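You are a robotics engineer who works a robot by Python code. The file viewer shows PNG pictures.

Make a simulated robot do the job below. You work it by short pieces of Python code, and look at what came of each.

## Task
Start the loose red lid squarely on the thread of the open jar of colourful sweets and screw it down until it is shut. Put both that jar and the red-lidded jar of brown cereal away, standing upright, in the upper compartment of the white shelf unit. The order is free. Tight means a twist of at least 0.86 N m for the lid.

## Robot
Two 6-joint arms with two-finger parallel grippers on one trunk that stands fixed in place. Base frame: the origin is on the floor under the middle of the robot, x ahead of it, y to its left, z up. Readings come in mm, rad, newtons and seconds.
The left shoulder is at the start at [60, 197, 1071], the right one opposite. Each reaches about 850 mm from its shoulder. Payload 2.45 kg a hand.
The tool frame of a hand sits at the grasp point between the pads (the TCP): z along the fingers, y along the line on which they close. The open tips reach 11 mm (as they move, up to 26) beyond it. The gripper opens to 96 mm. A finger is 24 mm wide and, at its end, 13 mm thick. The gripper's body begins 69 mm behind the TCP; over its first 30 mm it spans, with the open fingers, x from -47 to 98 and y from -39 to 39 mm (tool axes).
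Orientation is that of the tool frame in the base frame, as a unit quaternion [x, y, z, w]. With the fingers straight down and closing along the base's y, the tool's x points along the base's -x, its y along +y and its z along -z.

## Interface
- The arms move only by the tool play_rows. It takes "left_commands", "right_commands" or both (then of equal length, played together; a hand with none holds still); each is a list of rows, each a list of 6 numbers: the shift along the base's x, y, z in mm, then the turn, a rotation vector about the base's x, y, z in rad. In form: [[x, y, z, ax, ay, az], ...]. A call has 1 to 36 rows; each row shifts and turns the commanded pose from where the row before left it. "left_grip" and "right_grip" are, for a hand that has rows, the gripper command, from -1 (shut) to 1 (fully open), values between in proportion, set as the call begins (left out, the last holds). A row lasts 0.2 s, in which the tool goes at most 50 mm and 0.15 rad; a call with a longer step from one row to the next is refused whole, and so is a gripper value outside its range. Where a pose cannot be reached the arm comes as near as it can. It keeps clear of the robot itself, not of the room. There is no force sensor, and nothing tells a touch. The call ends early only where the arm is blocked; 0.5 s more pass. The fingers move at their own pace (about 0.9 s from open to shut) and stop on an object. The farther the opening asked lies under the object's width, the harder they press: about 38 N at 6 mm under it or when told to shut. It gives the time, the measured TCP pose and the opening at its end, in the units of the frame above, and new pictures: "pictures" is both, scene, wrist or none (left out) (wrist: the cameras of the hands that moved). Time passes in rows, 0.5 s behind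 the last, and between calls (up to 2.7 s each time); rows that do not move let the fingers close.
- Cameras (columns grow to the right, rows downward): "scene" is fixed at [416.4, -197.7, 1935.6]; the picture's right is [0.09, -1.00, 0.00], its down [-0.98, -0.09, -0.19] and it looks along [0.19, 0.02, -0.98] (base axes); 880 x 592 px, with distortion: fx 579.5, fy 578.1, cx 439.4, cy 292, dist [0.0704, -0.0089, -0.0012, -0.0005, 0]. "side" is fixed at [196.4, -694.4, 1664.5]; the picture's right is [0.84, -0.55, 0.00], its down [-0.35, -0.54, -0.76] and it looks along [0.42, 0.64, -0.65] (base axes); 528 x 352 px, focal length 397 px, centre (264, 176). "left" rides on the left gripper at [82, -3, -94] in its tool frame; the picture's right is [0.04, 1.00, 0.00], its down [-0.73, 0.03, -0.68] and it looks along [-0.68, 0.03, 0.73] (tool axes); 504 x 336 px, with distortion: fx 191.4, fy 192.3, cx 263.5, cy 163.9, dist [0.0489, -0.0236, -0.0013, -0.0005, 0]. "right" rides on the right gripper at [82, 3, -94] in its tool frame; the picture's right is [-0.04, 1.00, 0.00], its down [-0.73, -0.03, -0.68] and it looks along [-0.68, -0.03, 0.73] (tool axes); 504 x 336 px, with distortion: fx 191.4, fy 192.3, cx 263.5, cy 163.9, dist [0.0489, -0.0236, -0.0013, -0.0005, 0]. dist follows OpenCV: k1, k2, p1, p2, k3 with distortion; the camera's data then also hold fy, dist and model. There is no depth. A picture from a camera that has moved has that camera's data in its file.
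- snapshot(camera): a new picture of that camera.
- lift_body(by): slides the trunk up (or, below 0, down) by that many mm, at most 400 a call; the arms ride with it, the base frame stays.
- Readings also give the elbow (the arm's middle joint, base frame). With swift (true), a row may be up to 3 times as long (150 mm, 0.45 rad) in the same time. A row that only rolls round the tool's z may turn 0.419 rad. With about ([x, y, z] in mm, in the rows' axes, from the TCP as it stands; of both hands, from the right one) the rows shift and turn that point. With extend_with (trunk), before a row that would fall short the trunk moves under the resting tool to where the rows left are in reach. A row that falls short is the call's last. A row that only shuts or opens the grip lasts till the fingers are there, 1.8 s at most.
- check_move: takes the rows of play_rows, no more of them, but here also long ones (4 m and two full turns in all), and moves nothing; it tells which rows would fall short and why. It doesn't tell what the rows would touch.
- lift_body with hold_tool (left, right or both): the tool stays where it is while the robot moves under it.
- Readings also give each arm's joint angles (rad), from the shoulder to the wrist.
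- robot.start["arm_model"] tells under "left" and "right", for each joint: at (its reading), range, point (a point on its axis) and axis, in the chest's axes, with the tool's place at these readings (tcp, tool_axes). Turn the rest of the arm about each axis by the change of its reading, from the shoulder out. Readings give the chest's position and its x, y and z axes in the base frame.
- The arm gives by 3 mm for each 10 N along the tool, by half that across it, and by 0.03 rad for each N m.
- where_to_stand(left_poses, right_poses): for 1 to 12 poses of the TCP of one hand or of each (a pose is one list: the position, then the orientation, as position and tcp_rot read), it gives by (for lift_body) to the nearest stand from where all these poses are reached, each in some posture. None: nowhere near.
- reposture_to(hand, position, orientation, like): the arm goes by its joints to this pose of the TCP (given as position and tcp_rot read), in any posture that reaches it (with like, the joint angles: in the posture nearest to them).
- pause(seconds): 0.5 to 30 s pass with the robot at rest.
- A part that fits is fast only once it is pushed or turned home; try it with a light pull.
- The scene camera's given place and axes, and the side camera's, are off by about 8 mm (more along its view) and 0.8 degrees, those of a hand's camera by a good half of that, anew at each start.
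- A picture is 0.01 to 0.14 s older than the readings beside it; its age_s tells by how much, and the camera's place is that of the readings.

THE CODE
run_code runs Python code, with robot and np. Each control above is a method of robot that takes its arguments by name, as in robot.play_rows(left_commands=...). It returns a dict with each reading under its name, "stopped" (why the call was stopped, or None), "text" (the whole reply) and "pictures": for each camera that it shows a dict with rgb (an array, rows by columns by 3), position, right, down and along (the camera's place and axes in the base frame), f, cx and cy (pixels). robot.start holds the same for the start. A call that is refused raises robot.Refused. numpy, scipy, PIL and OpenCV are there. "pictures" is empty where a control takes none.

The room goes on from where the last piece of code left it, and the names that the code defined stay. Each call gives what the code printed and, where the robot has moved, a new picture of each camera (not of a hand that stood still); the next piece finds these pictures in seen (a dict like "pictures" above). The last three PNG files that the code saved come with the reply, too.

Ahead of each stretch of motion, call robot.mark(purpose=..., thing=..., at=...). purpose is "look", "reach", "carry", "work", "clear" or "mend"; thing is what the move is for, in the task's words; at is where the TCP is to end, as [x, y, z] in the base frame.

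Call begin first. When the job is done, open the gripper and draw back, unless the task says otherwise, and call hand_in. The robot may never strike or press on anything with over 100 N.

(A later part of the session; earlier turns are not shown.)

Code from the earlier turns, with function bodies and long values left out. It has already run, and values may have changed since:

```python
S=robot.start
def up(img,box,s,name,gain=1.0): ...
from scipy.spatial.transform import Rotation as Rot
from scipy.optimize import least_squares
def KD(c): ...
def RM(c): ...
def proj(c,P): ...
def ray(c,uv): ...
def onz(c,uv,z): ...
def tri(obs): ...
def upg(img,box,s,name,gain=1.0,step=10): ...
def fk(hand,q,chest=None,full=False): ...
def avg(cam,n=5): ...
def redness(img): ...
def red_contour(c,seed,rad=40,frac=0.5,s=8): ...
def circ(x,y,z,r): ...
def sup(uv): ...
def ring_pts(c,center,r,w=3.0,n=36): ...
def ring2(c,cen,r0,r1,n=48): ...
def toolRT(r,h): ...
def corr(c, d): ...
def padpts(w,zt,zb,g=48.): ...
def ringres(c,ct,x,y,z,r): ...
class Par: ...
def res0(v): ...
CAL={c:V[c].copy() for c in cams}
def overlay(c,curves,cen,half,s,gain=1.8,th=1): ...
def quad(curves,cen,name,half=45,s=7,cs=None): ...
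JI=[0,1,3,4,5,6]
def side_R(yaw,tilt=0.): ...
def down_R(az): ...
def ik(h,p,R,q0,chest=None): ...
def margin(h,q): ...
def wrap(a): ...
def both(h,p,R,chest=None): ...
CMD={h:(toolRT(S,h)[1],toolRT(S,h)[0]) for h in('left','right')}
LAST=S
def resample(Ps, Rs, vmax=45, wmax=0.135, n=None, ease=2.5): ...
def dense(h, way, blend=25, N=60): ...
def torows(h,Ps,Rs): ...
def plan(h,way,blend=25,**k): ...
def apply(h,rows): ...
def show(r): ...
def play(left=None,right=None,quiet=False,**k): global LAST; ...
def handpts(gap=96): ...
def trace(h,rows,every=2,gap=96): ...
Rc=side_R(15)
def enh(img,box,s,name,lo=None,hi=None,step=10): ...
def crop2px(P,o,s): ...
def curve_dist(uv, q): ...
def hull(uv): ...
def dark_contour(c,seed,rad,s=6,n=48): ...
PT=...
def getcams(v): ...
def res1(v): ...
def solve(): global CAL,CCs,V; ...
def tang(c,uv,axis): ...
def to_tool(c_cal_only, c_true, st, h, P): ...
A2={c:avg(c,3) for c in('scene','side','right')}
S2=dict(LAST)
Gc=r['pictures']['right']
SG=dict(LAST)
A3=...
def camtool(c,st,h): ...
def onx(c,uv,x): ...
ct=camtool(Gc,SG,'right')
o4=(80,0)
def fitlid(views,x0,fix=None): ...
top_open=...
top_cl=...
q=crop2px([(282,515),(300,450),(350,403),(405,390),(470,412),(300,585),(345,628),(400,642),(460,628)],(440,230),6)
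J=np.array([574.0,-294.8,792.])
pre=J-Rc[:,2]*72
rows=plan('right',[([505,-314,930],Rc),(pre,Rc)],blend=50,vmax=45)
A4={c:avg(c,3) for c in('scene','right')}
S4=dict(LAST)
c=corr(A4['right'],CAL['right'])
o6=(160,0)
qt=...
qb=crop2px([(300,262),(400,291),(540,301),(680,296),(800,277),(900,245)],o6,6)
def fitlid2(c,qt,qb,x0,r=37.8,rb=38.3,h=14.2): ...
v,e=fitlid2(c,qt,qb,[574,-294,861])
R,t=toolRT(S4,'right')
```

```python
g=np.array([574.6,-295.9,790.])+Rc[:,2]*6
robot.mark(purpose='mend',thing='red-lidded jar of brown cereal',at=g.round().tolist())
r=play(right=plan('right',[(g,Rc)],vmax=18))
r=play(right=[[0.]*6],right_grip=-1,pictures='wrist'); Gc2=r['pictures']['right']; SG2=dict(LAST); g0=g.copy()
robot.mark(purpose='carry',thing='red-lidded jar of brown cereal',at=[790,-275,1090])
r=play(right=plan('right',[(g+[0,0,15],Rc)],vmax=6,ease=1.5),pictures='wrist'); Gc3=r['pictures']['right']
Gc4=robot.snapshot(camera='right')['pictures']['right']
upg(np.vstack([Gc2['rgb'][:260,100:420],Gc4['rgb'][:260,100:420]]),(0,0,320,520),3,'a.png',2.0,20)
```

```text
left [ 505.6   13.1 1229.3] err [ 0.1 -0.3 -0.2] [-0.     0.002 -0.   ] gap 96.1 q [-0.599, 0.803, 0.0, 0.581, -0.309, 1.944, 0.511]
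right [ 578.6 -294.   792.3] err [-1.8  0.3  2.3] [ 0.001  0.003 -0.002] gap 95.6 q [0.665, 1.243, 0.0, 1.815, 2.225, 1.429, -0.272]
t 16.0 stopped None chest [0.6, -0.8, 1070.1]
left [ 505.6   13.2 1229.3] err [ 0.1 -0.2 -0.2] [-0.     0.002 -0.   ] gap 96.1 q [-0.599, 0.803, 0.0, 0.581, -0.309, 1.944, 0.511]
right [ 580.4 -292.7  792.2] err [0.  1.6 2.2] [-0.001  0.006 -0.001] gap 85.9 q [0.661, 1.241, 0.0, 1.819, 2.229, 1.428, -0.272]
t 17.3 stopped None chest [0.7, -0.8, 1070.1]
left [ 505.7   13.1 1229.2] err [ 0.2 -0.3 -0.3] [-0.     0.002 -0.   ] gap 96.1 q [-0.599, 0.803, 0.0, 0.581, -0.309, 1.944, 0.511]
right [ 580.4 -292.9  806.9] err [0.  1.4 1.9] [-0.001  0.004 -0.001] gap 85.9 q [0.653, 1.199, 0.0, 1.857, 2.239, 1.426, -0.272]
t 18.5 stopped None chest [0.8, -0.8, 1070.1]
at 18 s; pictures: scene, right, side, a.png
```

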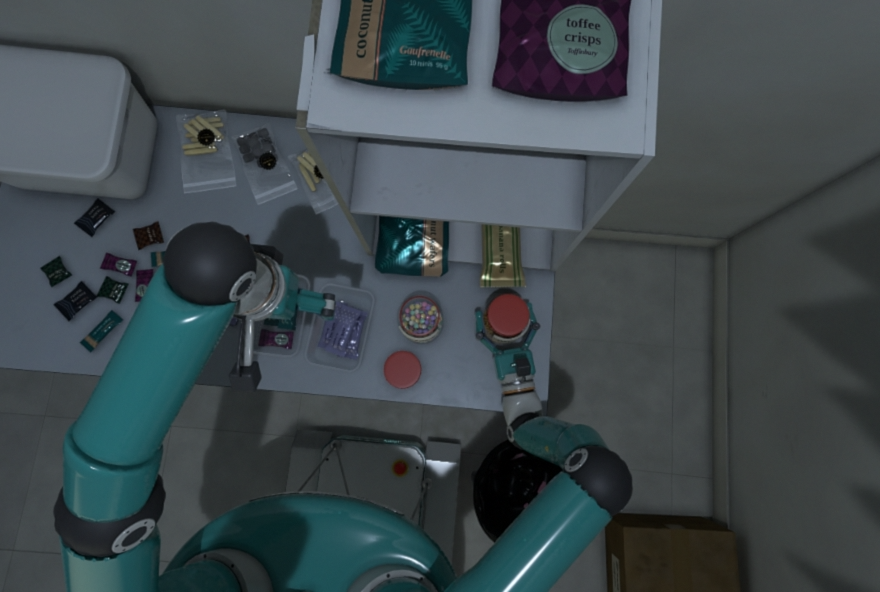

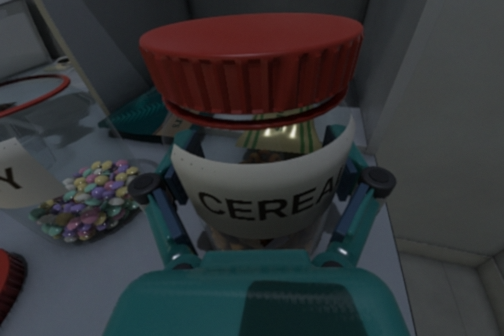

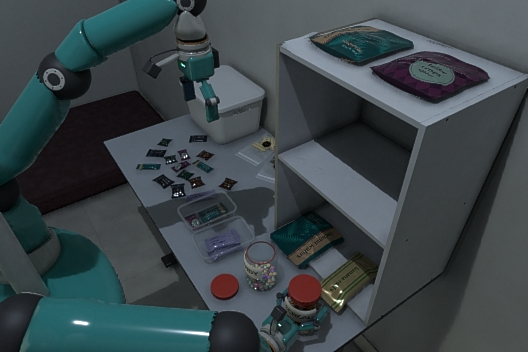

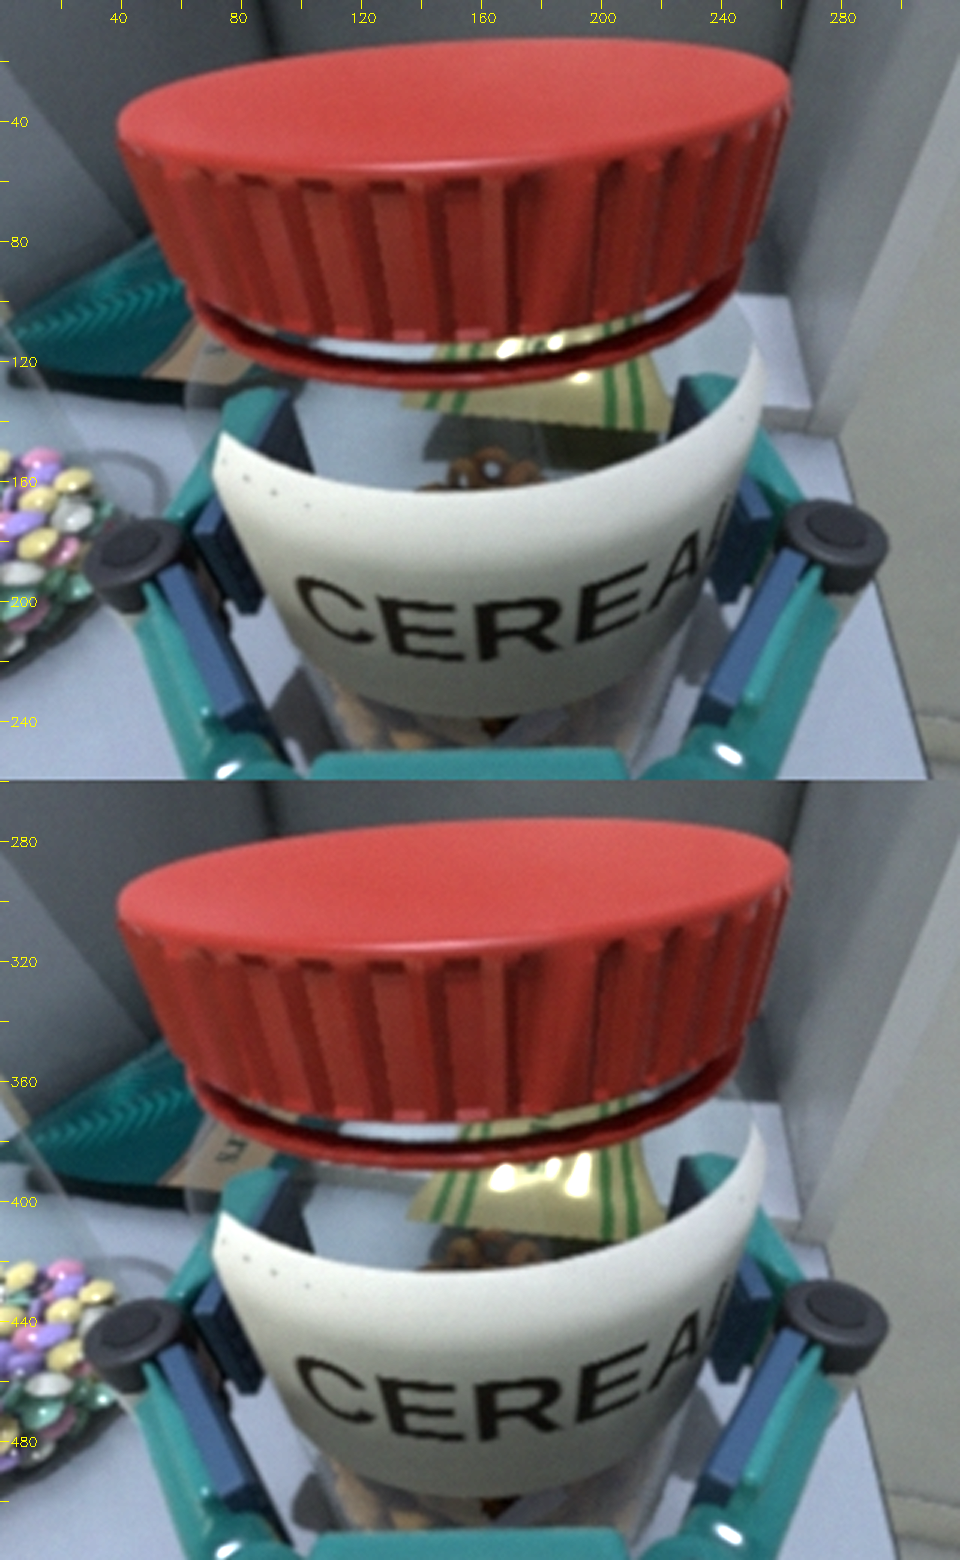

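```python
c3=corr(A3['right'],CAL['right'])
for k,uv in(('midL',(106.8,136.5)),('midR',(351.8,172.2))):
    print(k,tri([(c3,np.array(uv))]+[(CCs[vw],np.array(u)) for vw,u in PT[k].items()]), onx(c3,[uv],696))
print('back',onz(c3,[(197.5,73.5),(344.5,81.5)],1029))
rows=plan('right',[([580,-294,1000],Rc),([600,-300,1115],Rc)],blend=40,vmax=30,ease=4);print(len(rows))
r=play(right=rows)
Gc5=robot.snapshot(camera='right')['pictures']['right']
print('img change of lid',np.abs(Gc5['rgb'][30:110,170:340].astype(float)-Gc4['rgb'][30:110,170:340]).mean())
```

```text
midL (array([ 695.44 ,  -13.627, 1027.274]), [array([-0.3,  1. ]), array([-0.4, -0.7]), array([-0.4,  0.2]), array([-0.5,  0.8])]) [[ 696.     -14.959 1029.071]]
midR (array([ 694.973, -384.556, 1030.929]), [array([0.6, 0.4]), array([-1.1,  0. ]), array([-0.5,  0. ]), array([0.1, 0.3])]) [[ 696.    -384.108 1030.456]]
back [[ 998.      -7.591 1029.   ]
 [ 996.222 -385.396 1029.   ]]
15
left [ 505.6   13.2 1229.3] err [ 0.1 -0.2 -0.2] [-0.     0.002 -0.   ] gap 96.1 q [-0.599, 0.803, 0.0, 0.581, -0.309, 1.944, 0.511]
right [ 598.8 -298.2 1116.7] err [-1.2  1.8  1.7] [-0.001 -0.    -0.005] gap 85.9 q [0.387, 0.349, 0.0, 2.131, 2.351, 0.974, 0.113]
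t 21.7 stopped None chest [0.7, -0.7, 1070.1]
img change of lid 2.7762745098039217
at 22 s; pictures: scene, right, side
```

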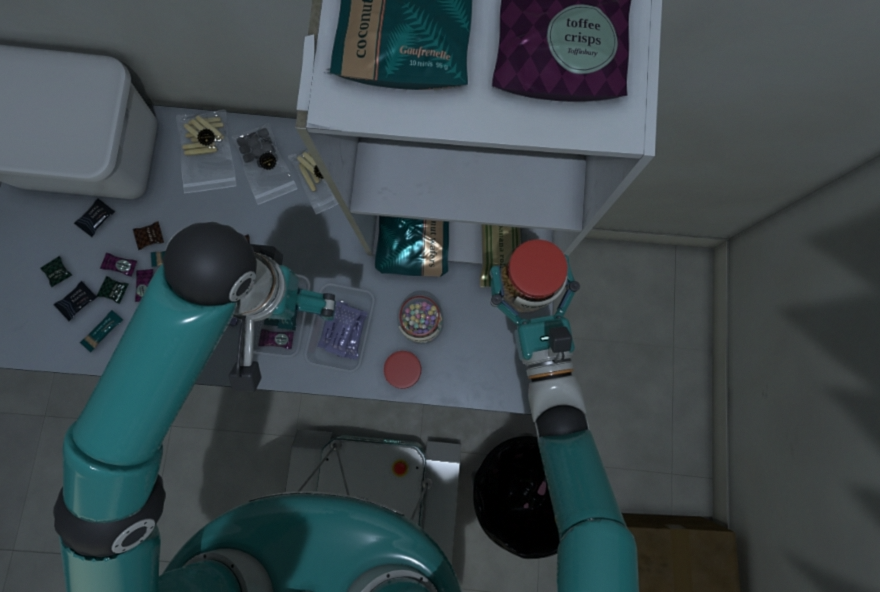

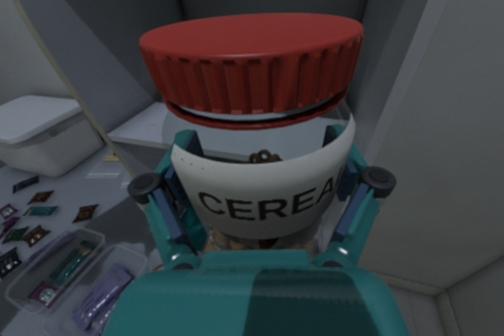

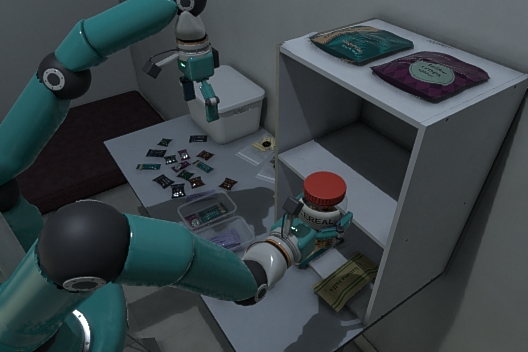

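```python
rows=plan('right',[([770,-282,1113],Rc),([787,-280,1101],Rc)],blend=15,vmax=28,ease=3)
rows+=[[0,0,-5,0,0,0],[0,0,-4,0,0,0],[0,0,-2.5,0,0,0]]
trace('right',rows,3,88)
r=play(right=rows)
Gc6=robot.snapshot(camera='right')['pictures']['right']
upg(np.vstack([Gc5['rgb'][:260,100:420],Gc6['rgb'][:260,100:420]]),(0,0,320,520),2,'a.png',2.4,20)
upg(avg('side',3)['rgb'],(270,100,430,270),6,'b.png',1.8,20)
```

```text
0 [ 605. -300. 1115.] z [0.97 0.26 0.  ] [0.39 0.37 2.11 2.35 0.98 0.11] m0.45 dq0.02 e0.000 box [ 380. -396. 1068.] [ 630. -242. 1225.]
3 [ 668. -293. 1114.] z [0.97 0.26 0.  ] [0.32 0.51 1.88 2.38 0.87 0.16] m0.48 dq0.10 e0.000 box [ 443. -389. 1067.] [ 693. -235. 1224.]
6 [ 749. -284. 1113.] z [0.97 0.26 0.  ] [0.25 0.7  1.53 2.34 0.72 0.27] m0.52 dq0.13 e0.000 box [ 524. -380. 1066.] [ 775. -226. 1223.]
9 [ 787. -280. 1101.] z [0.97 0.26 0.  ] [0.23 0.82 1.33 2.3  0.66 0.34] m0.56 dq0.02 e0.000 box [ 562. -376. 1054.] [ 812. -222. 1211.]
12 [ 787. -280. 1090.] z [0.97 0.26 0.  ] [0.24 0.84 1.33 2.31 0.68 0.32] m0.55 dq0.00 e0.000 box [ 562. -376. 1042.] [ 812. -222. 1200.]
left [ 505.4   13.4 1229.4] err [-0.1  0.  -0.1] [-0.     0.002 -0.   ] gap 96.1 q [-0.599, 0.803, 0.0, 0.581, -0.309, 1.944, 0.511]
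right [ 787.4 -279.4 1092.4] err [0.4 0.6 2.9] [ 0.    -0.003 -0.001] gap 85.9 q [0.234, 0.829, 0.0, 1.337, 2.318, 0.677, 0.316]
t 24.6 stopped None chest [0.5, -0.5, 1070.2]
at 25 s; pictures: scene, right, side, a.png, b.png
```

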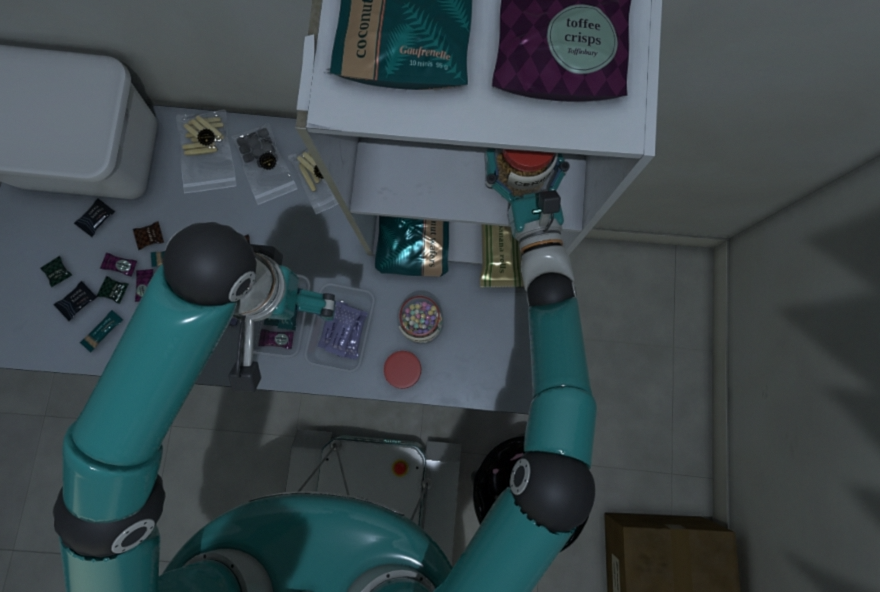

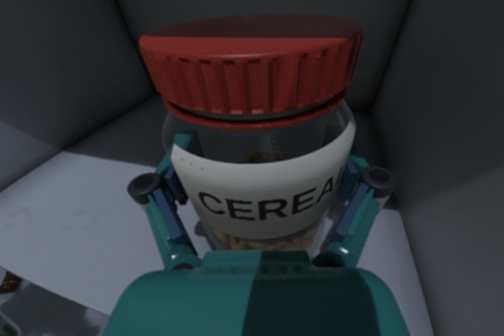

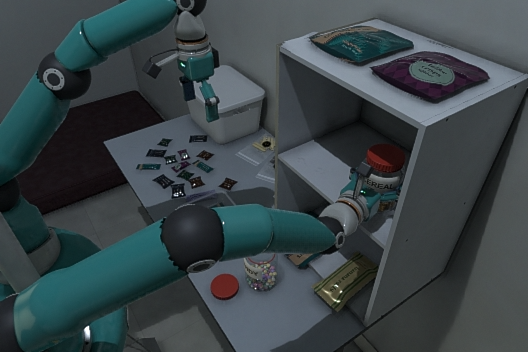

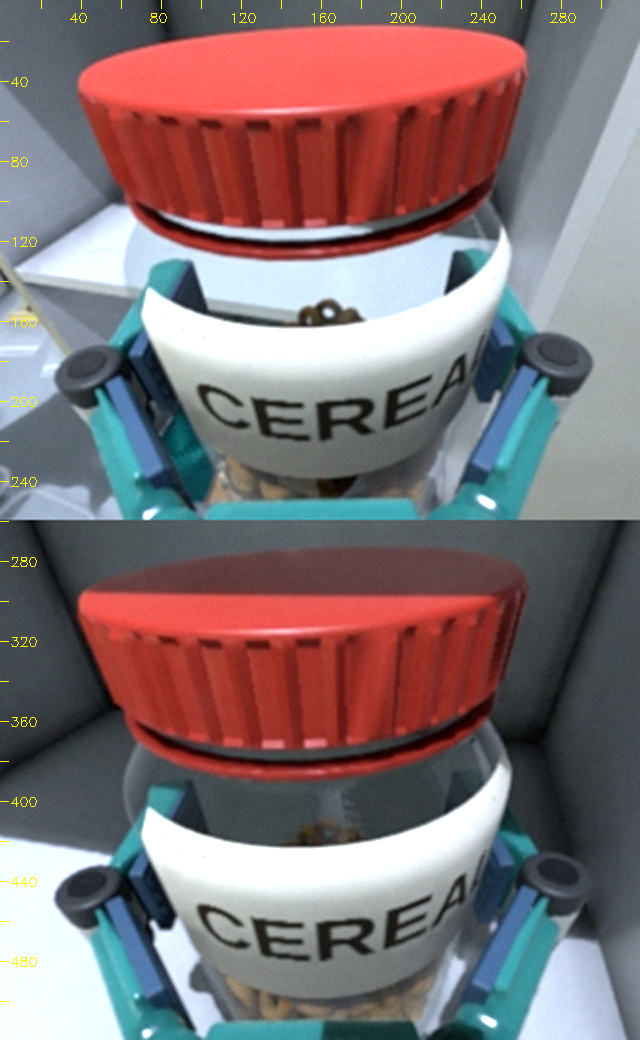

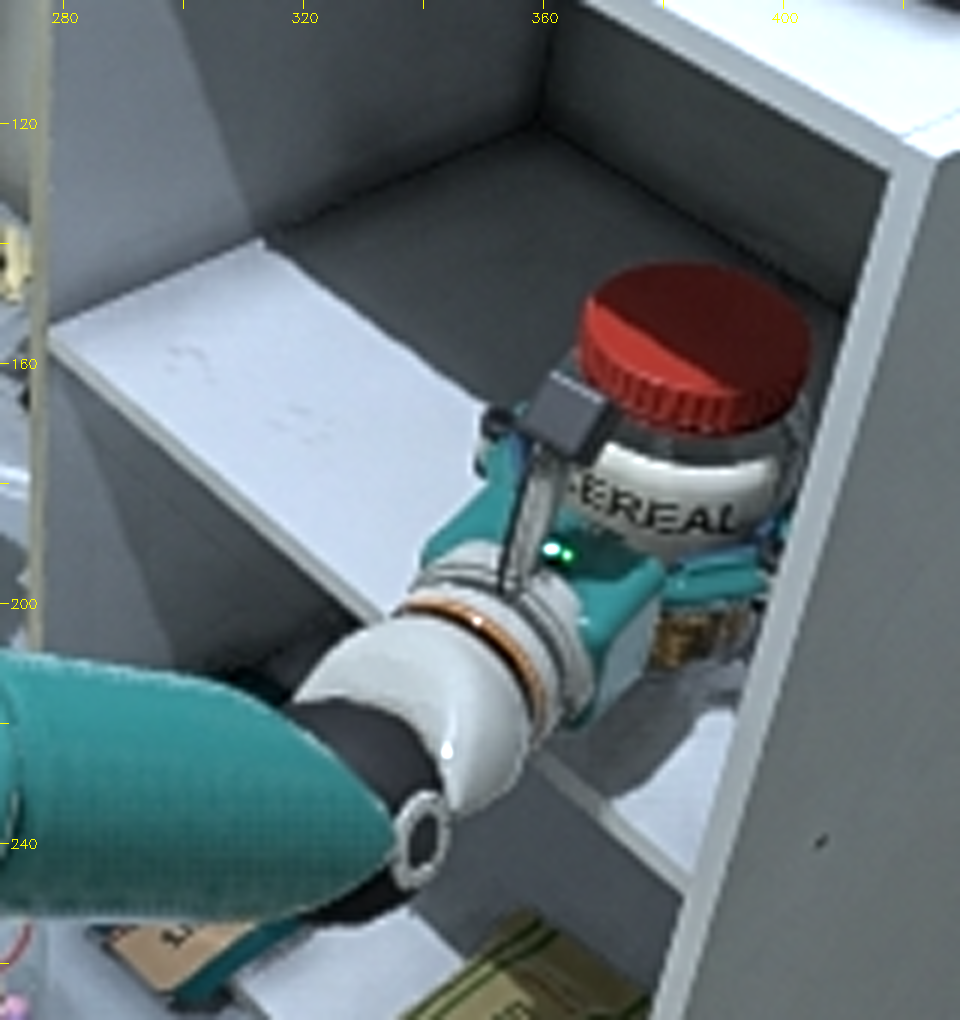

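```python
out=CMD['right'][0]-Rc[:,2]*150+[0,0,3]
robot.mark(purpose='clear',thing='red-lidded jar of brown cereal',at=out.round().tolist())
r=play(right=[[0.]*6],right_grip=1)
if r['right_finger_gap']>94:
    r=play(right=plan('right',[(out,Rc)],vmax=35,ease=3))
A5={c:avg(c,3) for c in('scene','side','right')}; S5=dict(LAST)
upg(A5['right']['rgb'],(60,0,460,260),3,'a.png',2.4,20)
print('container',tri([(CCs['scene'],np.array((372.5,291.))),(CCs['side'],np.array((250.5,227.)))]))
print(onz(CCs['scene'],[(375,297),(366,360),(358,368),(310,361)],775))
```

```text
left [ 505.8   13.2 1229.2] err [ 0.3 -0.2 -0.3] [-0.     0.002 -0.   ] gap 96.1 q [-0.599, 0.803, 0.0, 0.581, -0.309, 1.944, 0.511]
right [ 787.1 -278.9 1091.3] err [0.1 1.1 1.8] [-0.001 -0.    -0.002] gap 96.2 q [0.236, 0.829, 0.0, 1.34, 2.32, 0.677, 0.312]
t 25.1 stopped None chest [0.9, -0.8, 1070.1]
left [ 505.5   13.2 1229.3] err [ 0.  -0.2 -0.2] [-0.     0.002 -0.   ] gap 96.1 q [-0.599, 0.803, 0.0, 0.581, -0.309, 1.944, 0.511]
right [ 641.3 -318.9 1093.9] err [-0.8 -0.1  1.4] [-0.001 -0.002 -0.005] gap 96.2 q [0.407, 0.485, 0.0, 1.953, 2.309, 0.956, 0.159]
t 27.1 stopped None chest [0.6, -0.7, 1070.1]
container (array([596.37 , -33.562, 830.002]), [array([-1.3,  2.2]), array([ 1.7, -0.3])])
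[[598.319 -33.982 775.   ]
 [470.415 -30.143 775.   ]
 [453.385 -16.187 775.   ]
 [458.936  79.902 775.   ]]
at 27 s; pictures: scene, right, side, a.png
```

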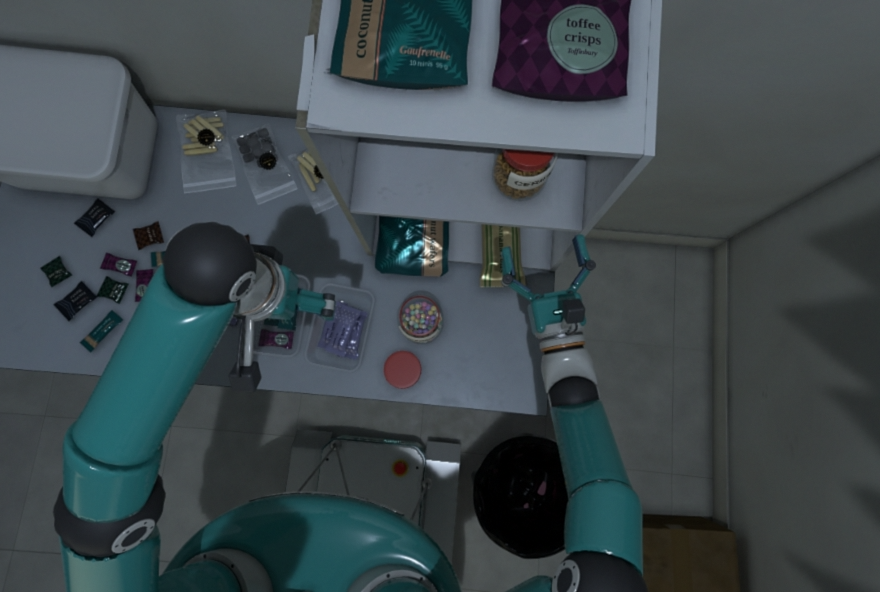

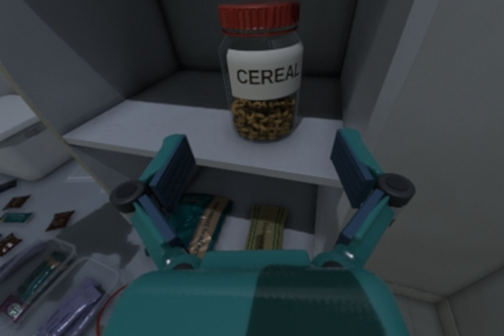

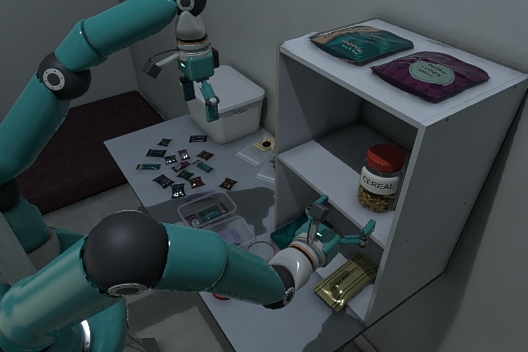

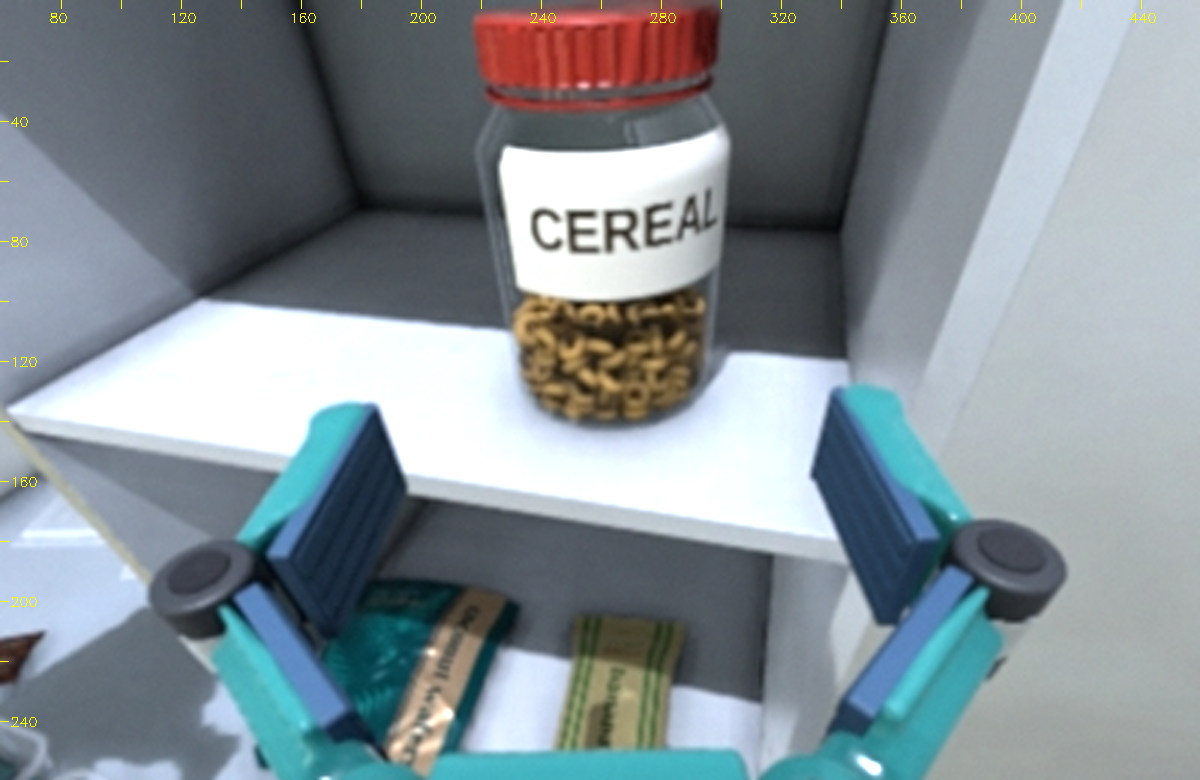

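```python
Rl=down_R(205)
LID=np.array([462.,-100.5])
rows=plan('left',[([468,-90,930],Rl),([*LID,822],Rl)],blend=50,vmax=45,ease=3)
trace('left',rows,2)
print(robot.check_move(left_commands=rows)['text'])
robot.mark(purpose='reach',thing='loose red lid',at=[462,-100,750])
r=play(left=rows,left_grip=0.92)
A6={c:avg(c,4) for c in('scene','side','left')}; S6=dict(LAST)
upg(A6['left']['rgb'],(60,0,460,300),3,'a.png',2.0,20)
```

```text
0 [ 505.   11. 1223.] z [ 0. -0. -1.] [-0.6   0.77  0.67 -0.3   1.89  0.54] m0.12 dq0.09 e0.000 box [ 394.  -60. 1212.] [ 552.   82. 1445.]
2 [ 498.   -7. 1169.] z [ 0. -0. -1.] [-0.6   0.71  1.   -0.29  1.64  0.7 ] m0.37 dq0.18 e0.000 box [ 387.  -79. 1158.] [ 547.   65. 1391.]
4 [ 488.  -35. 1089.] z [ 0. -0. -1.] [-0.61  0.72  1.27 -0.29  1.37  0.9 ] m0.64 dq0.13 e0.000 box [ 377. -107. 1078.] [ 540.   37. 1311.]
6 [ 478.  -63. 1009.] z [ 0. -0. -1.] [-0.62  0.81  1.42 -0.31  1.14  1.1 ] m0.87 dq0.11 e0.000 box [ 368. -134.  998.] [ 532.    9. 1231.]
8 [469. -87. 928.] z [-0.  0. -1.] [-0.62  0.94  1.5  -0.35  0.95  1.3 ] m1.06 dq0.10 e0.000 box [ 361. -157.  917.] [ 524.  -18. 1150.]
10 [464. -98. 850.] z [-0.  0. -1.] [-0.6   1.08  1.52 -0.41  0.79  1.36] m0.98 dq0.07 e0.000 box [ 356. -168.  839.] [ 519.  -28. 1072.]
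12 [ 462. -100.  822.] z [-0.  0. -1.] [-0.59  1.14  1.51 -0.44  0.74  1.39] m0.92 dq0.02 e0.000 box [ 355. -170.  811.] [ 517.  -31. 1044.]
left hand would fall short: row 11, 12, 13 (row 11: the arm would meet the robot's body; short by 7.0 mm and 0.0 rad; the last pose is in reach with the trunk moved by -150.0 mm; with extend_with the robot looks for a place from which the rows are in reach)
left [464.3 -97.6 856.6] err [ 2.3  2.9 34.6] [-0.001  0.004 -0.005] gap 91.9 q [-0.606, 1.065, 0.0, 1.52, -0.4, 0.805, 1.353]
right [ 641.6 -318.7 1093.7] err [-0.5  0.1  1.2] [ 0.    -0.001 -0.004] gap 96.2 q [0.407, 0.487, 0.0, 1.953, 2.309, 0.955, 0.161]
t 30.4 stopped None chest [0.6, -0.7, 1070.1]
at 30 s; pictures: scene, left, side, a.png
```

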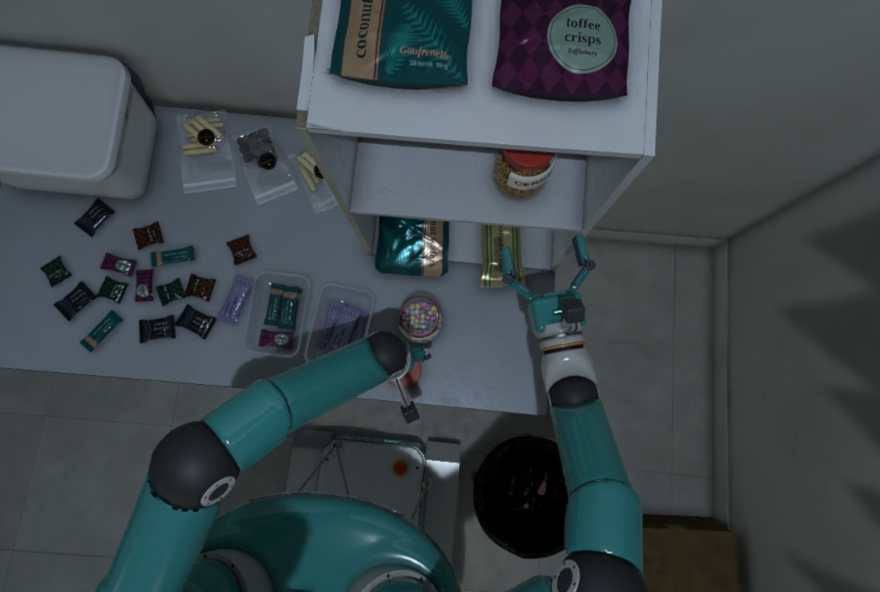

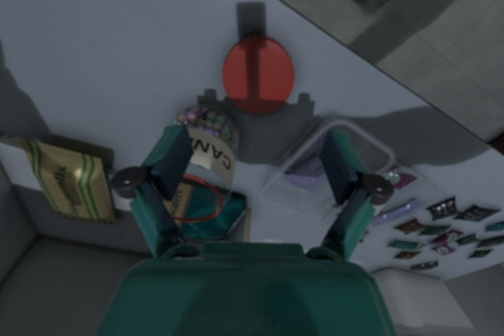

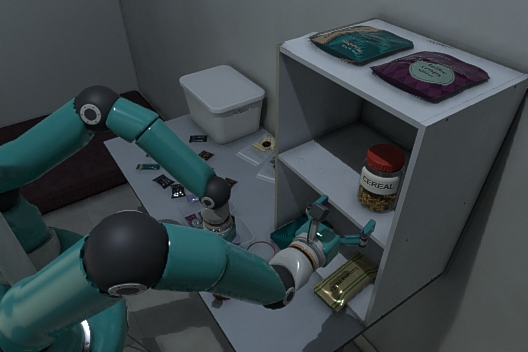

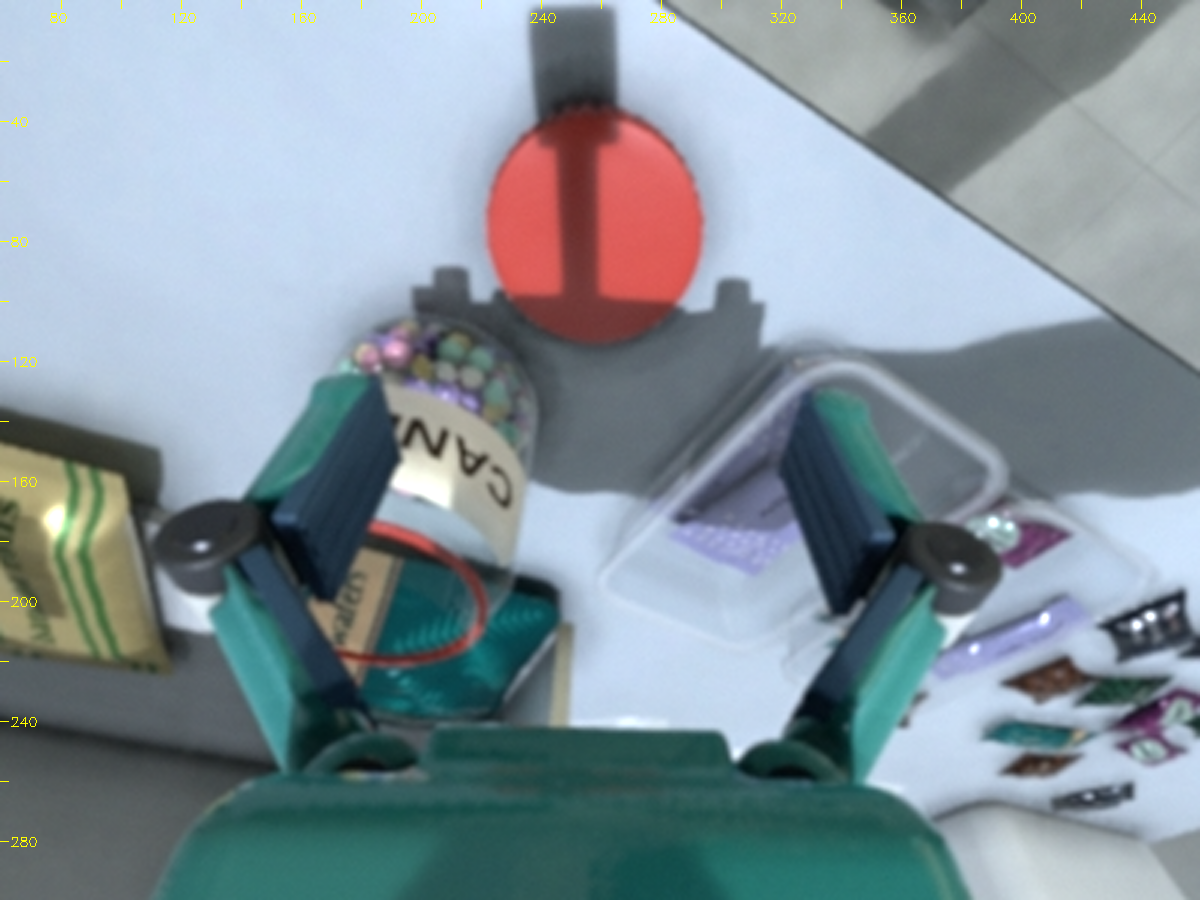

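```python
print(r['text'])
def pose(p,R): return [float(a) for a in p]+[float(a) for a in Rot.from_matrix(R).as_quat()]
SW=np.array([561.,-130.6]);Rs_=side_R(35)
Lp=[pose([*LID,750],Rl),pose([*LID,900],Rl),pose([*SW,866],down_R(300)),pose([*SW,866],down_R(180)),pose([*SW,866],down_R(0)),pose([*SW,920],down_R(300))]
Rp=[pose([*SW,790],Rs_),pose(np.r_[SW,800]-90*Rs_[:,2],Rs_),pose([600,-150,1115],side_R(30)),pose([785,-120,1090],side_R(28)),pose([785,-120,1115],side_R(28))]
for a in(dict(left_poses=Lp),dict(right_poses=Rp),dict(left_poses=Lp,right_poses=Rp)):
    print(robot.where_to_stand(**a)['text'])
for dz in(-100,-150,-200,-250,-300):
    ch=np.array(S['chest position'])+[0,0,dz];print(dz)
    for name,p,az in(('lid',[*LID,750],205),('jar',[*SW,866],180),('jarup',[*SW,930],180)):
        q,e=ik('left',np.array(p,float),down_R(az),LAST['left_joint angles'],ch); print('  ',name,q[JI].round(2),round(margin('left',q),2),round(e,4))
    for name,p,R_ in(('hold',[*SW,790],Rs_),('pre',np.r_[SW,800]-90*Rs_[:,2],Rs_),('up',[600,-150,1115],side_R(30)),('shelf',[785,-120,1090],side_R(28))):
        q,e=ik('right',np.array(p,float),R_,LAST['right_joint angles'],ch); print('  ',name,q[JI].round(2),round(margin('right',q),2),round(e,4))
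```

```text
time_s: 30.4
left_position: [464.3, -97.6, 856.6]
left_tcp_rot: [-0.214, 0.977, 0.0, -0.002]
left_finger_gap: 91.9
left_joint angles: [-0.606, 1.065, 0.0, 1.52, -0.4, 0.805, 1.353]
left_elbow: [313.3, 78.3, 1251.8]
left hand out of reach, approached as far as the arm can: row 11 (row 11: the arm would meet the robot's body; short by 4.0 mm and 0.0 rad)
right_position: [641.6, -318.7, 1093.7]
right_tcp_rot: [0.701, 0.091, 0.702, -0.091]
right_finger_gap: 96.2
right_joint angles: [0.407, 0.487, 0.0, 1.953, 2.309, 0.955, 0.161]
right_elbow: [234.3, -363.5, 1308.8]
left joints allow a turn about the tool's z of: [4.363, -1.571]
trunk travel left (down, up): [-546.0, 44.0]
chest position: [0.6, -0.7, 1070.1]
chest axes: [[1.0, 0.0, -0.0006], [0.0, 1.0, 0.0], [0.0006, 0.0, 1.0]]
by: None
by: 0.0
by: None
-100
   lid [-0.61  1.09  1.52 -0.41  0.79  1.37] 0.97 0.0
   jar [-0.61  1.27  0.66 -0.29  1.42  0.68] 0.59 0.0
   jarup [-0.63  1.37  0.23 -0.28  1.74  0.61] 0.19 0.0022
   hold [ 0.36  1.05  2.1   2.21  1.38 -0.3 ] 0.46 0.0
   pre [ 0.59  0.96  2.31  1.99  1.42 -0.4 ] 0.26 0.0
   up [0.03 0.23 2.06 2.29 0.72 0.3 ] 0.5 0.0
   shelf [-0.03  0.77  1.26  2.12  0.51  0.57] 0.74 0.0
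-150
   lid [-0.63  1.    1.5  -0.36  0.89  1.34] 1.06 0.0
   jar [-0.63  1.3   0.43 -0.28  1.62  0.64] 0.39 0.0
   jarup [-0.66  1.3   0.23 -0.28  1.8   0.62] 0.19 0.0466
   hold [ 0.31  0.9   2.19  2.24  1.34 -0.25] 0.38 0.0
   pre [ 0.54  0.79  2.39  2.03  1.39 -0.33] 0.17 0.0
   up [-0.02  0.16  1.97  2.19  0.59  0.47] 0.59 0.0
   shelf [-0.06  0.73  1.18  1.93  0.42  0.8 ] 0.93 0.0
-200
   lid [-0.66  0.92  1.46 -0.33  1.    1.31] 1.0 0.0
   jar [-0.65  1.32  0.23 -0.28  1.78  0.62] 0.19 0.0331
   jarup [-0.68  1.23  0.23 -0.29  1.84  0.62] 0.17 0.101
   hold [ 0.26  0.75  2.25  2.27  1.28 -0.18] 0.32 0.0
   pre [ 0.48  0.62  2.46  2.06  1.34 -0.23] 0.11 0.0
   up [-0.07  0.11  1.86  2.01  0.47  0.7 ] 0.71 0.0
   shelf [-0.09  0.71  1.05  1.6   0.36  1.17] 1.01 0.0
-250
   lid [-0.69  0.86  1.39 -0.3   1.13  1.28] 0.87 0.0
   jar [-0.67  1.25  0.23 -0.29  1.83  0.62] 0.18 0.0848
   jarup [-0.7   1.16  0.23 -0.29  1.88  0.62] 0.13 0.1649
   hold [ 0.21  0.6   2.28  2.3   1.19 -0.09] 0.29 0.0
   pre [ 0.43  0.44  2.49  2.08  1.26 -0.1 ] 0.08 0.0
   up [-0.12  0.09  1.72  1.71  0.38  1.05] 0.84 0.0
   shelf [-0.13  0.72  0.85  1.13  0.37  1.67] 0.82 0.0
-300
   lid [-0.71  0.82  1.29 -0.27  1.27  1.26] 0.73 0.0
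   jar [-0.7   1.18  0.23 -0.29  1.87  0.62] 0.14 0.1461
   jarup [-0.72  1.09  0.23 -0.3   1.91  0.62] 0.1 0.2376
   hold [0.16 0.45 2.28 2.3  1.08 0.01] 0.28 0.0
   pre [0.37 0.26 2.48 2.08 1.16 0.06] 0.08 0.0
   up [-0.17  0.09  1.55  1.27  0.34  1.53] 1.01 0.0
   shelf [-0.16  0.82  0.5   0.65  0.51  2.19] 0.47 0.0
at 30 s; pictures: scene, side
```

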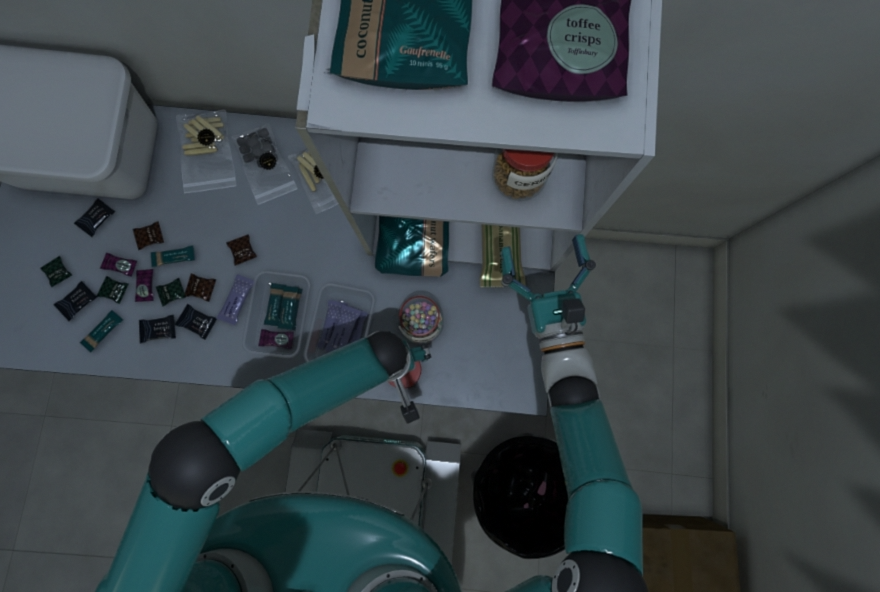

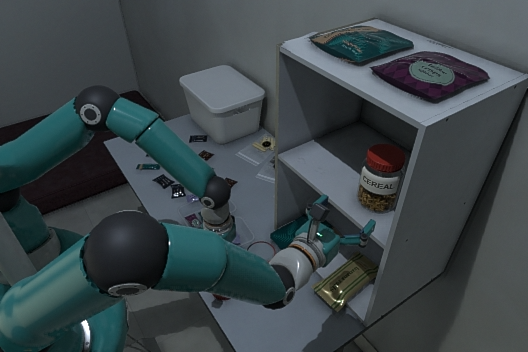

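```python
def wts(**k):
    t=robot.where_to_stand(**k); return t.get('by')
for p,az in(([*LID,750],205),([*LID,850],205),([*SW,866],300),([*SW,866],180),([*SW,900],180)):
    print('L',p,az,wts(left_poses=[pose(p,down_R(az))]))
for z in(866,):
    for x in(440,480,520,560):
        print(z,x,[(y,wts(left_poses=[pose([x,y,z],down_R(200))])) for y in(-130,-110,-90,-70,-40,0)])
```

```text
L [np.float64(462.0), np.float64(-100.5), 750] 205 -200.0
L [np.float64(462.0), np.float64(-100.5), 850] 205 -100.0
L [np.float64(561.0), np.float64(-130.6), 866] 300 None
L [np.float64(561.0), np.float64(-130.6), 866] 180 None
L [np.float64(561.0), np.float64(-130.6), 900] 180 None
866 440 [(-130, None), (-110, None), (-90, 0.0), (-70, 0.0), (-40, 0.0), (0, 0.0)]
866 480 [(-130, None), (-110, None), (-90, 0.0), (-70, 0.0), (-40, 0.0), (0, 0.0)]
866 520 [(-130, None), (-110, None), (-90, 0.0), (-70, 0.0), (-40, 0.0), (0, 0.0)]
866 560 [(-130, None), (-110, None), (-90, 0.0), (-70, 0.0), (-40, 0.0), (0, 0.0)]
at 30 s; pictures: scene, side
```

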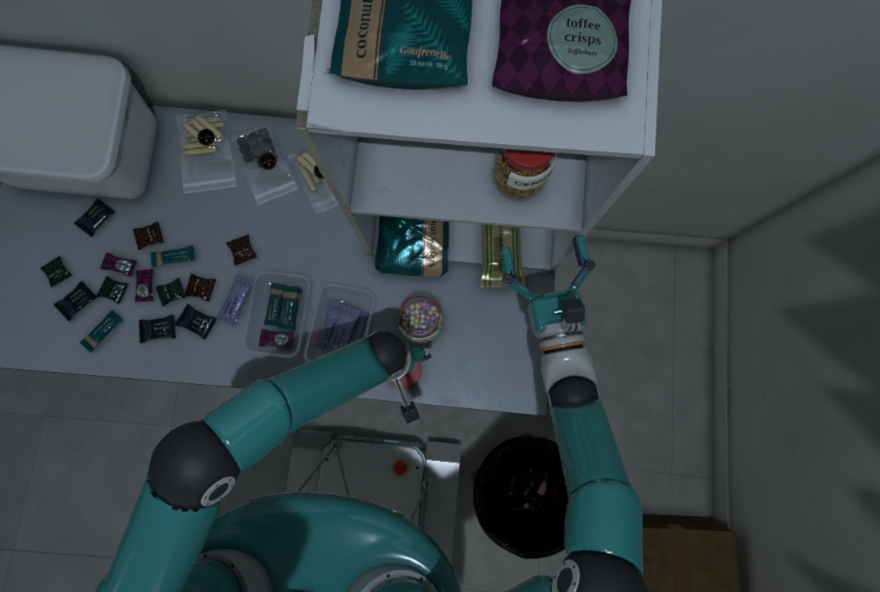

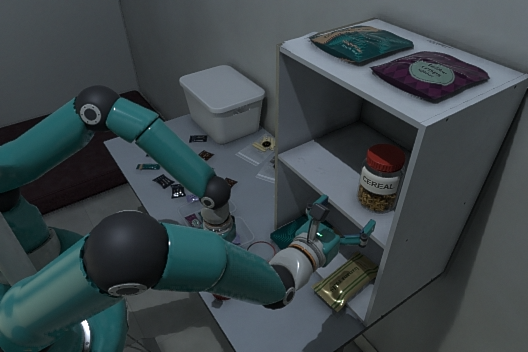

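```python
R_,t_=toolRT(LAST,'left'); CMD['left']=(t_.copy(),Rl)
def ok_left(p,az=205):
    p0=CMD['left'][0]; mid=np.array([480,-20,950.]); p=np.array(p,float)
    via=np.array([p[0],-20,p[2]])
    rows=[list(map(float,np.r_[b-a,0,0,0])) for a,b in((p0,mid),(mid,via),(via,p))]
    t=robot.check_move(left_commands=rows)['text']; return t.startswith('every'),t
print(ok_left([480,-110,1000]))
for z in(750,866,900,925,950,1000,1066,1100):
    out=[]
    for x in(462,500,540):
        lo,hi=-140,-44
        if not ok_left([x,hi,z])[0]: out.append(None);continue
        for i in range(5):
            m=(lo+hi)/2
            if ok_left([x,m,z])[0]: hi=m
            else: lo=m
        q,e=ik('left',np.array([x,hi,z]),Rl,LAST['left_joint angles']); out.append((hi,q[[0,1,3,5]].round(2).tolist()))
    print(z,out)
```

```text
(False, "left hand would fall short: row 3 (row 3: the arm would meet the robot's body; short by 7.0 mm and 0.0 rad; no clear posture reaches the last pose from here; it does with the tool turned by [-0.244, -0.105, 0.0] rad about the base axes; with extend_with the robot looks for a place from which the rows are in reach)")
750 [(-92.0, [-0.53, 1.28, 1.49, 0.62]), (-98.0, [-0.5, 1.35, 1.29, 0.73]), (-104.0, [-0.48, 1.45, 1.03, 0.87])]
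866 [(-98.0, [-0.61, 1.05, 1.52, 0.81]), (-107.0, [-0.58, 1.14, 1.32, 0.92]), (-107.0, [-0.54, 1.23, 1.08, 1.04])]
900 [(-101.0, [-0.64, 1.0, 1.5, 0.89]), (-107.0, [-0.6, 1.08, 1.3, 0.99]), (-110.0, [-0.57, 1.19, 1.06, 1.11])]
925 [(-101.0, [-0.65, 0.96, 1.49, 0.95]), (-107.0, [-0.61, 1.05, 1.28, 1.04]), (-107.0, [-0.57, 1.15, 1.05, 1.16])]
950 [(-104.0, [-0.67, 0.93, 1.45, 1.01]), (-107.0, [-0.63, 1.01, 1.26, 1.1]), (-107.0, [-0.59, 1.12, 1.02, 1.22])]
1000 [(-104.0, [-0.69, 0.87, 1.38, 1.14]), (-104.0, [-0.65, 0.96, 1.19, 1.22]), (-101.0, [-0.6, 1.07, 0.95, 1.34])]
1066 [(-101.0, [-0.72, 0.81, 1.25, 1.32]), (-98.0, [-0.67, 0.91, 1.06, 1.41]), (-89.0, [-0.62, 1.03, 0.8, 1.52])]
1100 [(-95.0, [-0.73, 0.79, 1.18, 1.42]), (-89.0, [-0.68, 0.88, 0.98, 1.51]), (-80.0, [-0.62, 1.02, 0.69, 1.64])]
at 30 s; pictures: scene, side
```

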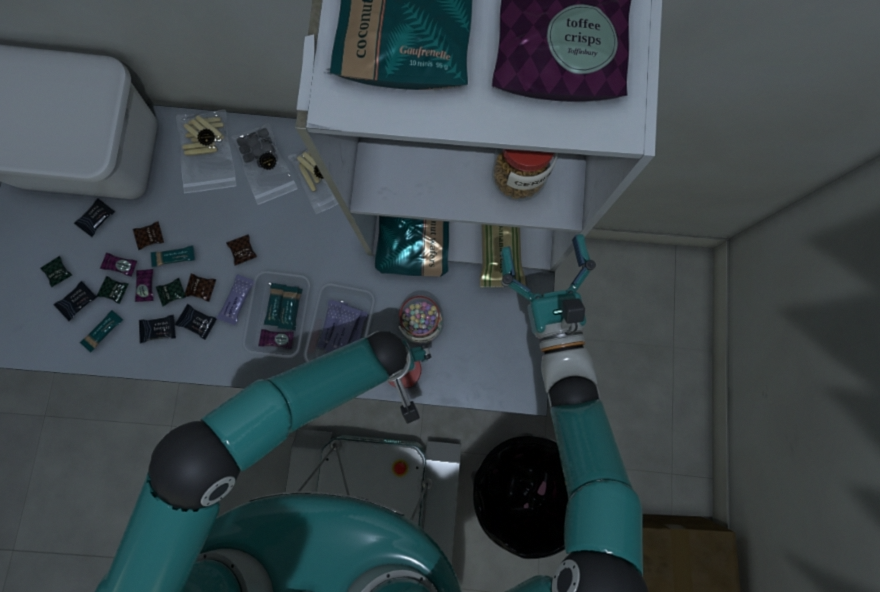

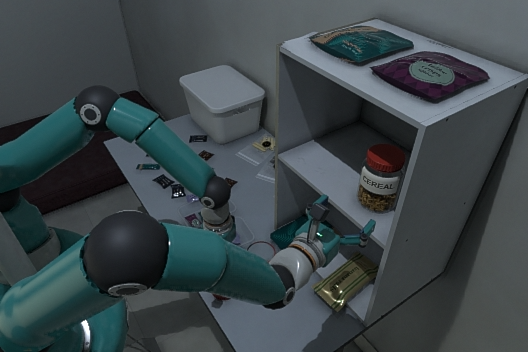

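```python
for a,b in(((363,365.5),(207,261)),((373,291.5),(253.5,237)),((309.5,358),(192,236)),((323,287.5),(240.5,216))):
    print(tri([(CCs['scene'],np.array(a)),(CCs['side'],np.array(b))]))
c6=corr(A6['left'],CAL['left'])
q=crop2px([(487,222),(497,170),(530,128),(590,106),(650,124),(690,168),(704,225),(692,280),(655,325),(597,345),(540,326),(500,280)],(60,0),3)
v,e=fitlid([(c6,q)],[462,-100,743.3,38.2],{3:38.2});print('lid',v,e)
v,e=fitlid([(c6,q)],[462,-100,743.3,38.2],{2:743.3});print('lid',v,e)
qr=crop2px([(372,524),(420,541),(462,570),(484,610),(470,640),(420,660),(370,660),(340,654)],(60,0),3)
print('ring',fitlid([(c6,qr)],[560,-130,841.4,36.1],{3:36.1}))
print('tub',onz(c6,crop2px([(600,578),(700,470),(800,370),(835,362),(900,395),(1000,470)],(60,0),3),780))
dz=-140; ch=np.array(S['chest position'])+[0,0,dz]
for yw in(35,45,55):
    R_=side_R(yw)
    for name,p in(('pre',np.r_[SW,800]-80*R_[:,2]),('hold',[*SW,795]),('work',[480,-90,795]),('up',[580,-140,1115])):
        q,e=ik('right',np.array(p,float),R_,LAST['right_joint angles'],ch); print(yw,name,q[JI].round(2),round(margin('right',q),2),round(e,4),wts(right_poses=[pose(np.array(p)-[0,0,dz],R_)]),fk('right',q,ch,True)[2][3].round())
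```

```text
(array([455.795, -23.098, 768.715]), [array([-0.9,  1.7]), array([ 1.4, -0.2])])
(array([606.475, -27.474, 775.013]), [array([-0.8,  1.3]), array([ 1. , -0.2])])
(array([462.011,  84.486, 768.245]), [array([-0.8,  1.5]), array([ 1.1, -0.2])])
(array([613.284,  71.273, 773.635]), [array([ 1.3, -2.1]), array([-1.6,  0.2])])
lid [459.373 -98.955 746.219  38.2  ] 0.4993033518344579
lid [460.32  -98.558 743.3    38.735] 0.49930280917520725
ring (array([ 561.257, -127.849,  841.968,   36.1  ]), np.float64(0.24260406011150498))
tub [[587.105 -33.711 780.   ]
 [508.333 -28.078 780.   ]
 [454.937 -22.143 780.   ]
 [447.228 -13.586 780.   ]
 [447.087  15.93  780.   ]
 [455.181  76.932 780.   ]]
35 pre [ 0.52  0.83  2.36  2.05  1.4  -0.34] 0.2 0.0 0.0 [ 296. -392. 1073.]
35 hold [ 0.31  0.92  2.18  2.24  1.34 -0.25] 0.39 0.0 0.0 [ 333. -341. 1066.]
35 work [ 0.27  0.96  2.47  2.32  1.57 -0.51] 0.1 0.0 0.0 [ 345. -326. 1057.]
35 up [0.01 0.14 2.02 2.07 0.67 0.55] 0.54 0.0 0.0 [ 142. -310. 1238.]
45 pre [ 0.56  0.81  2.2   1.79  1.29 -0.12] 0.37 0.0 0.0 [ 286. -402. 1074.]
45 hold [ 0.36  0.91  2.07  1.98  1.26 -0.1 ] 0.5 0.0 0.0 [ 327. -354. 1064.]
45 work [ 0.34  0.92  2.38  2.08  1.4  -0.39] 0.19 0.0 0.0 [ 331. -348. 1064.]
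45 up [0.08 0.2  1.91 1.74 0.82 0.81] 0.66 0.0 0.0 [ 161. -316. 1230.]
55 pre [0.58 0.83 2.   1.54 1.28 0.11] 0.56 0.0 0.0 [ 287. -406. 1068.]
55 hold [0.39 0.92 1.93 1.73 1.23 0.09] 0.64 0.0 0.0 [ 327. -361. 1057.]
55 work [ 0.38  0.89  2.26  1.84  1.29 -0.22] 0.3 0.0 0.0 [ 323. -358. 1067.]
55 up [0.14 0.28 1.76 1.52 1.   0.98] 0.8 0.0 0.0 [ 185. -321. 1219.]
at 30 s; pictures: scene, side
```

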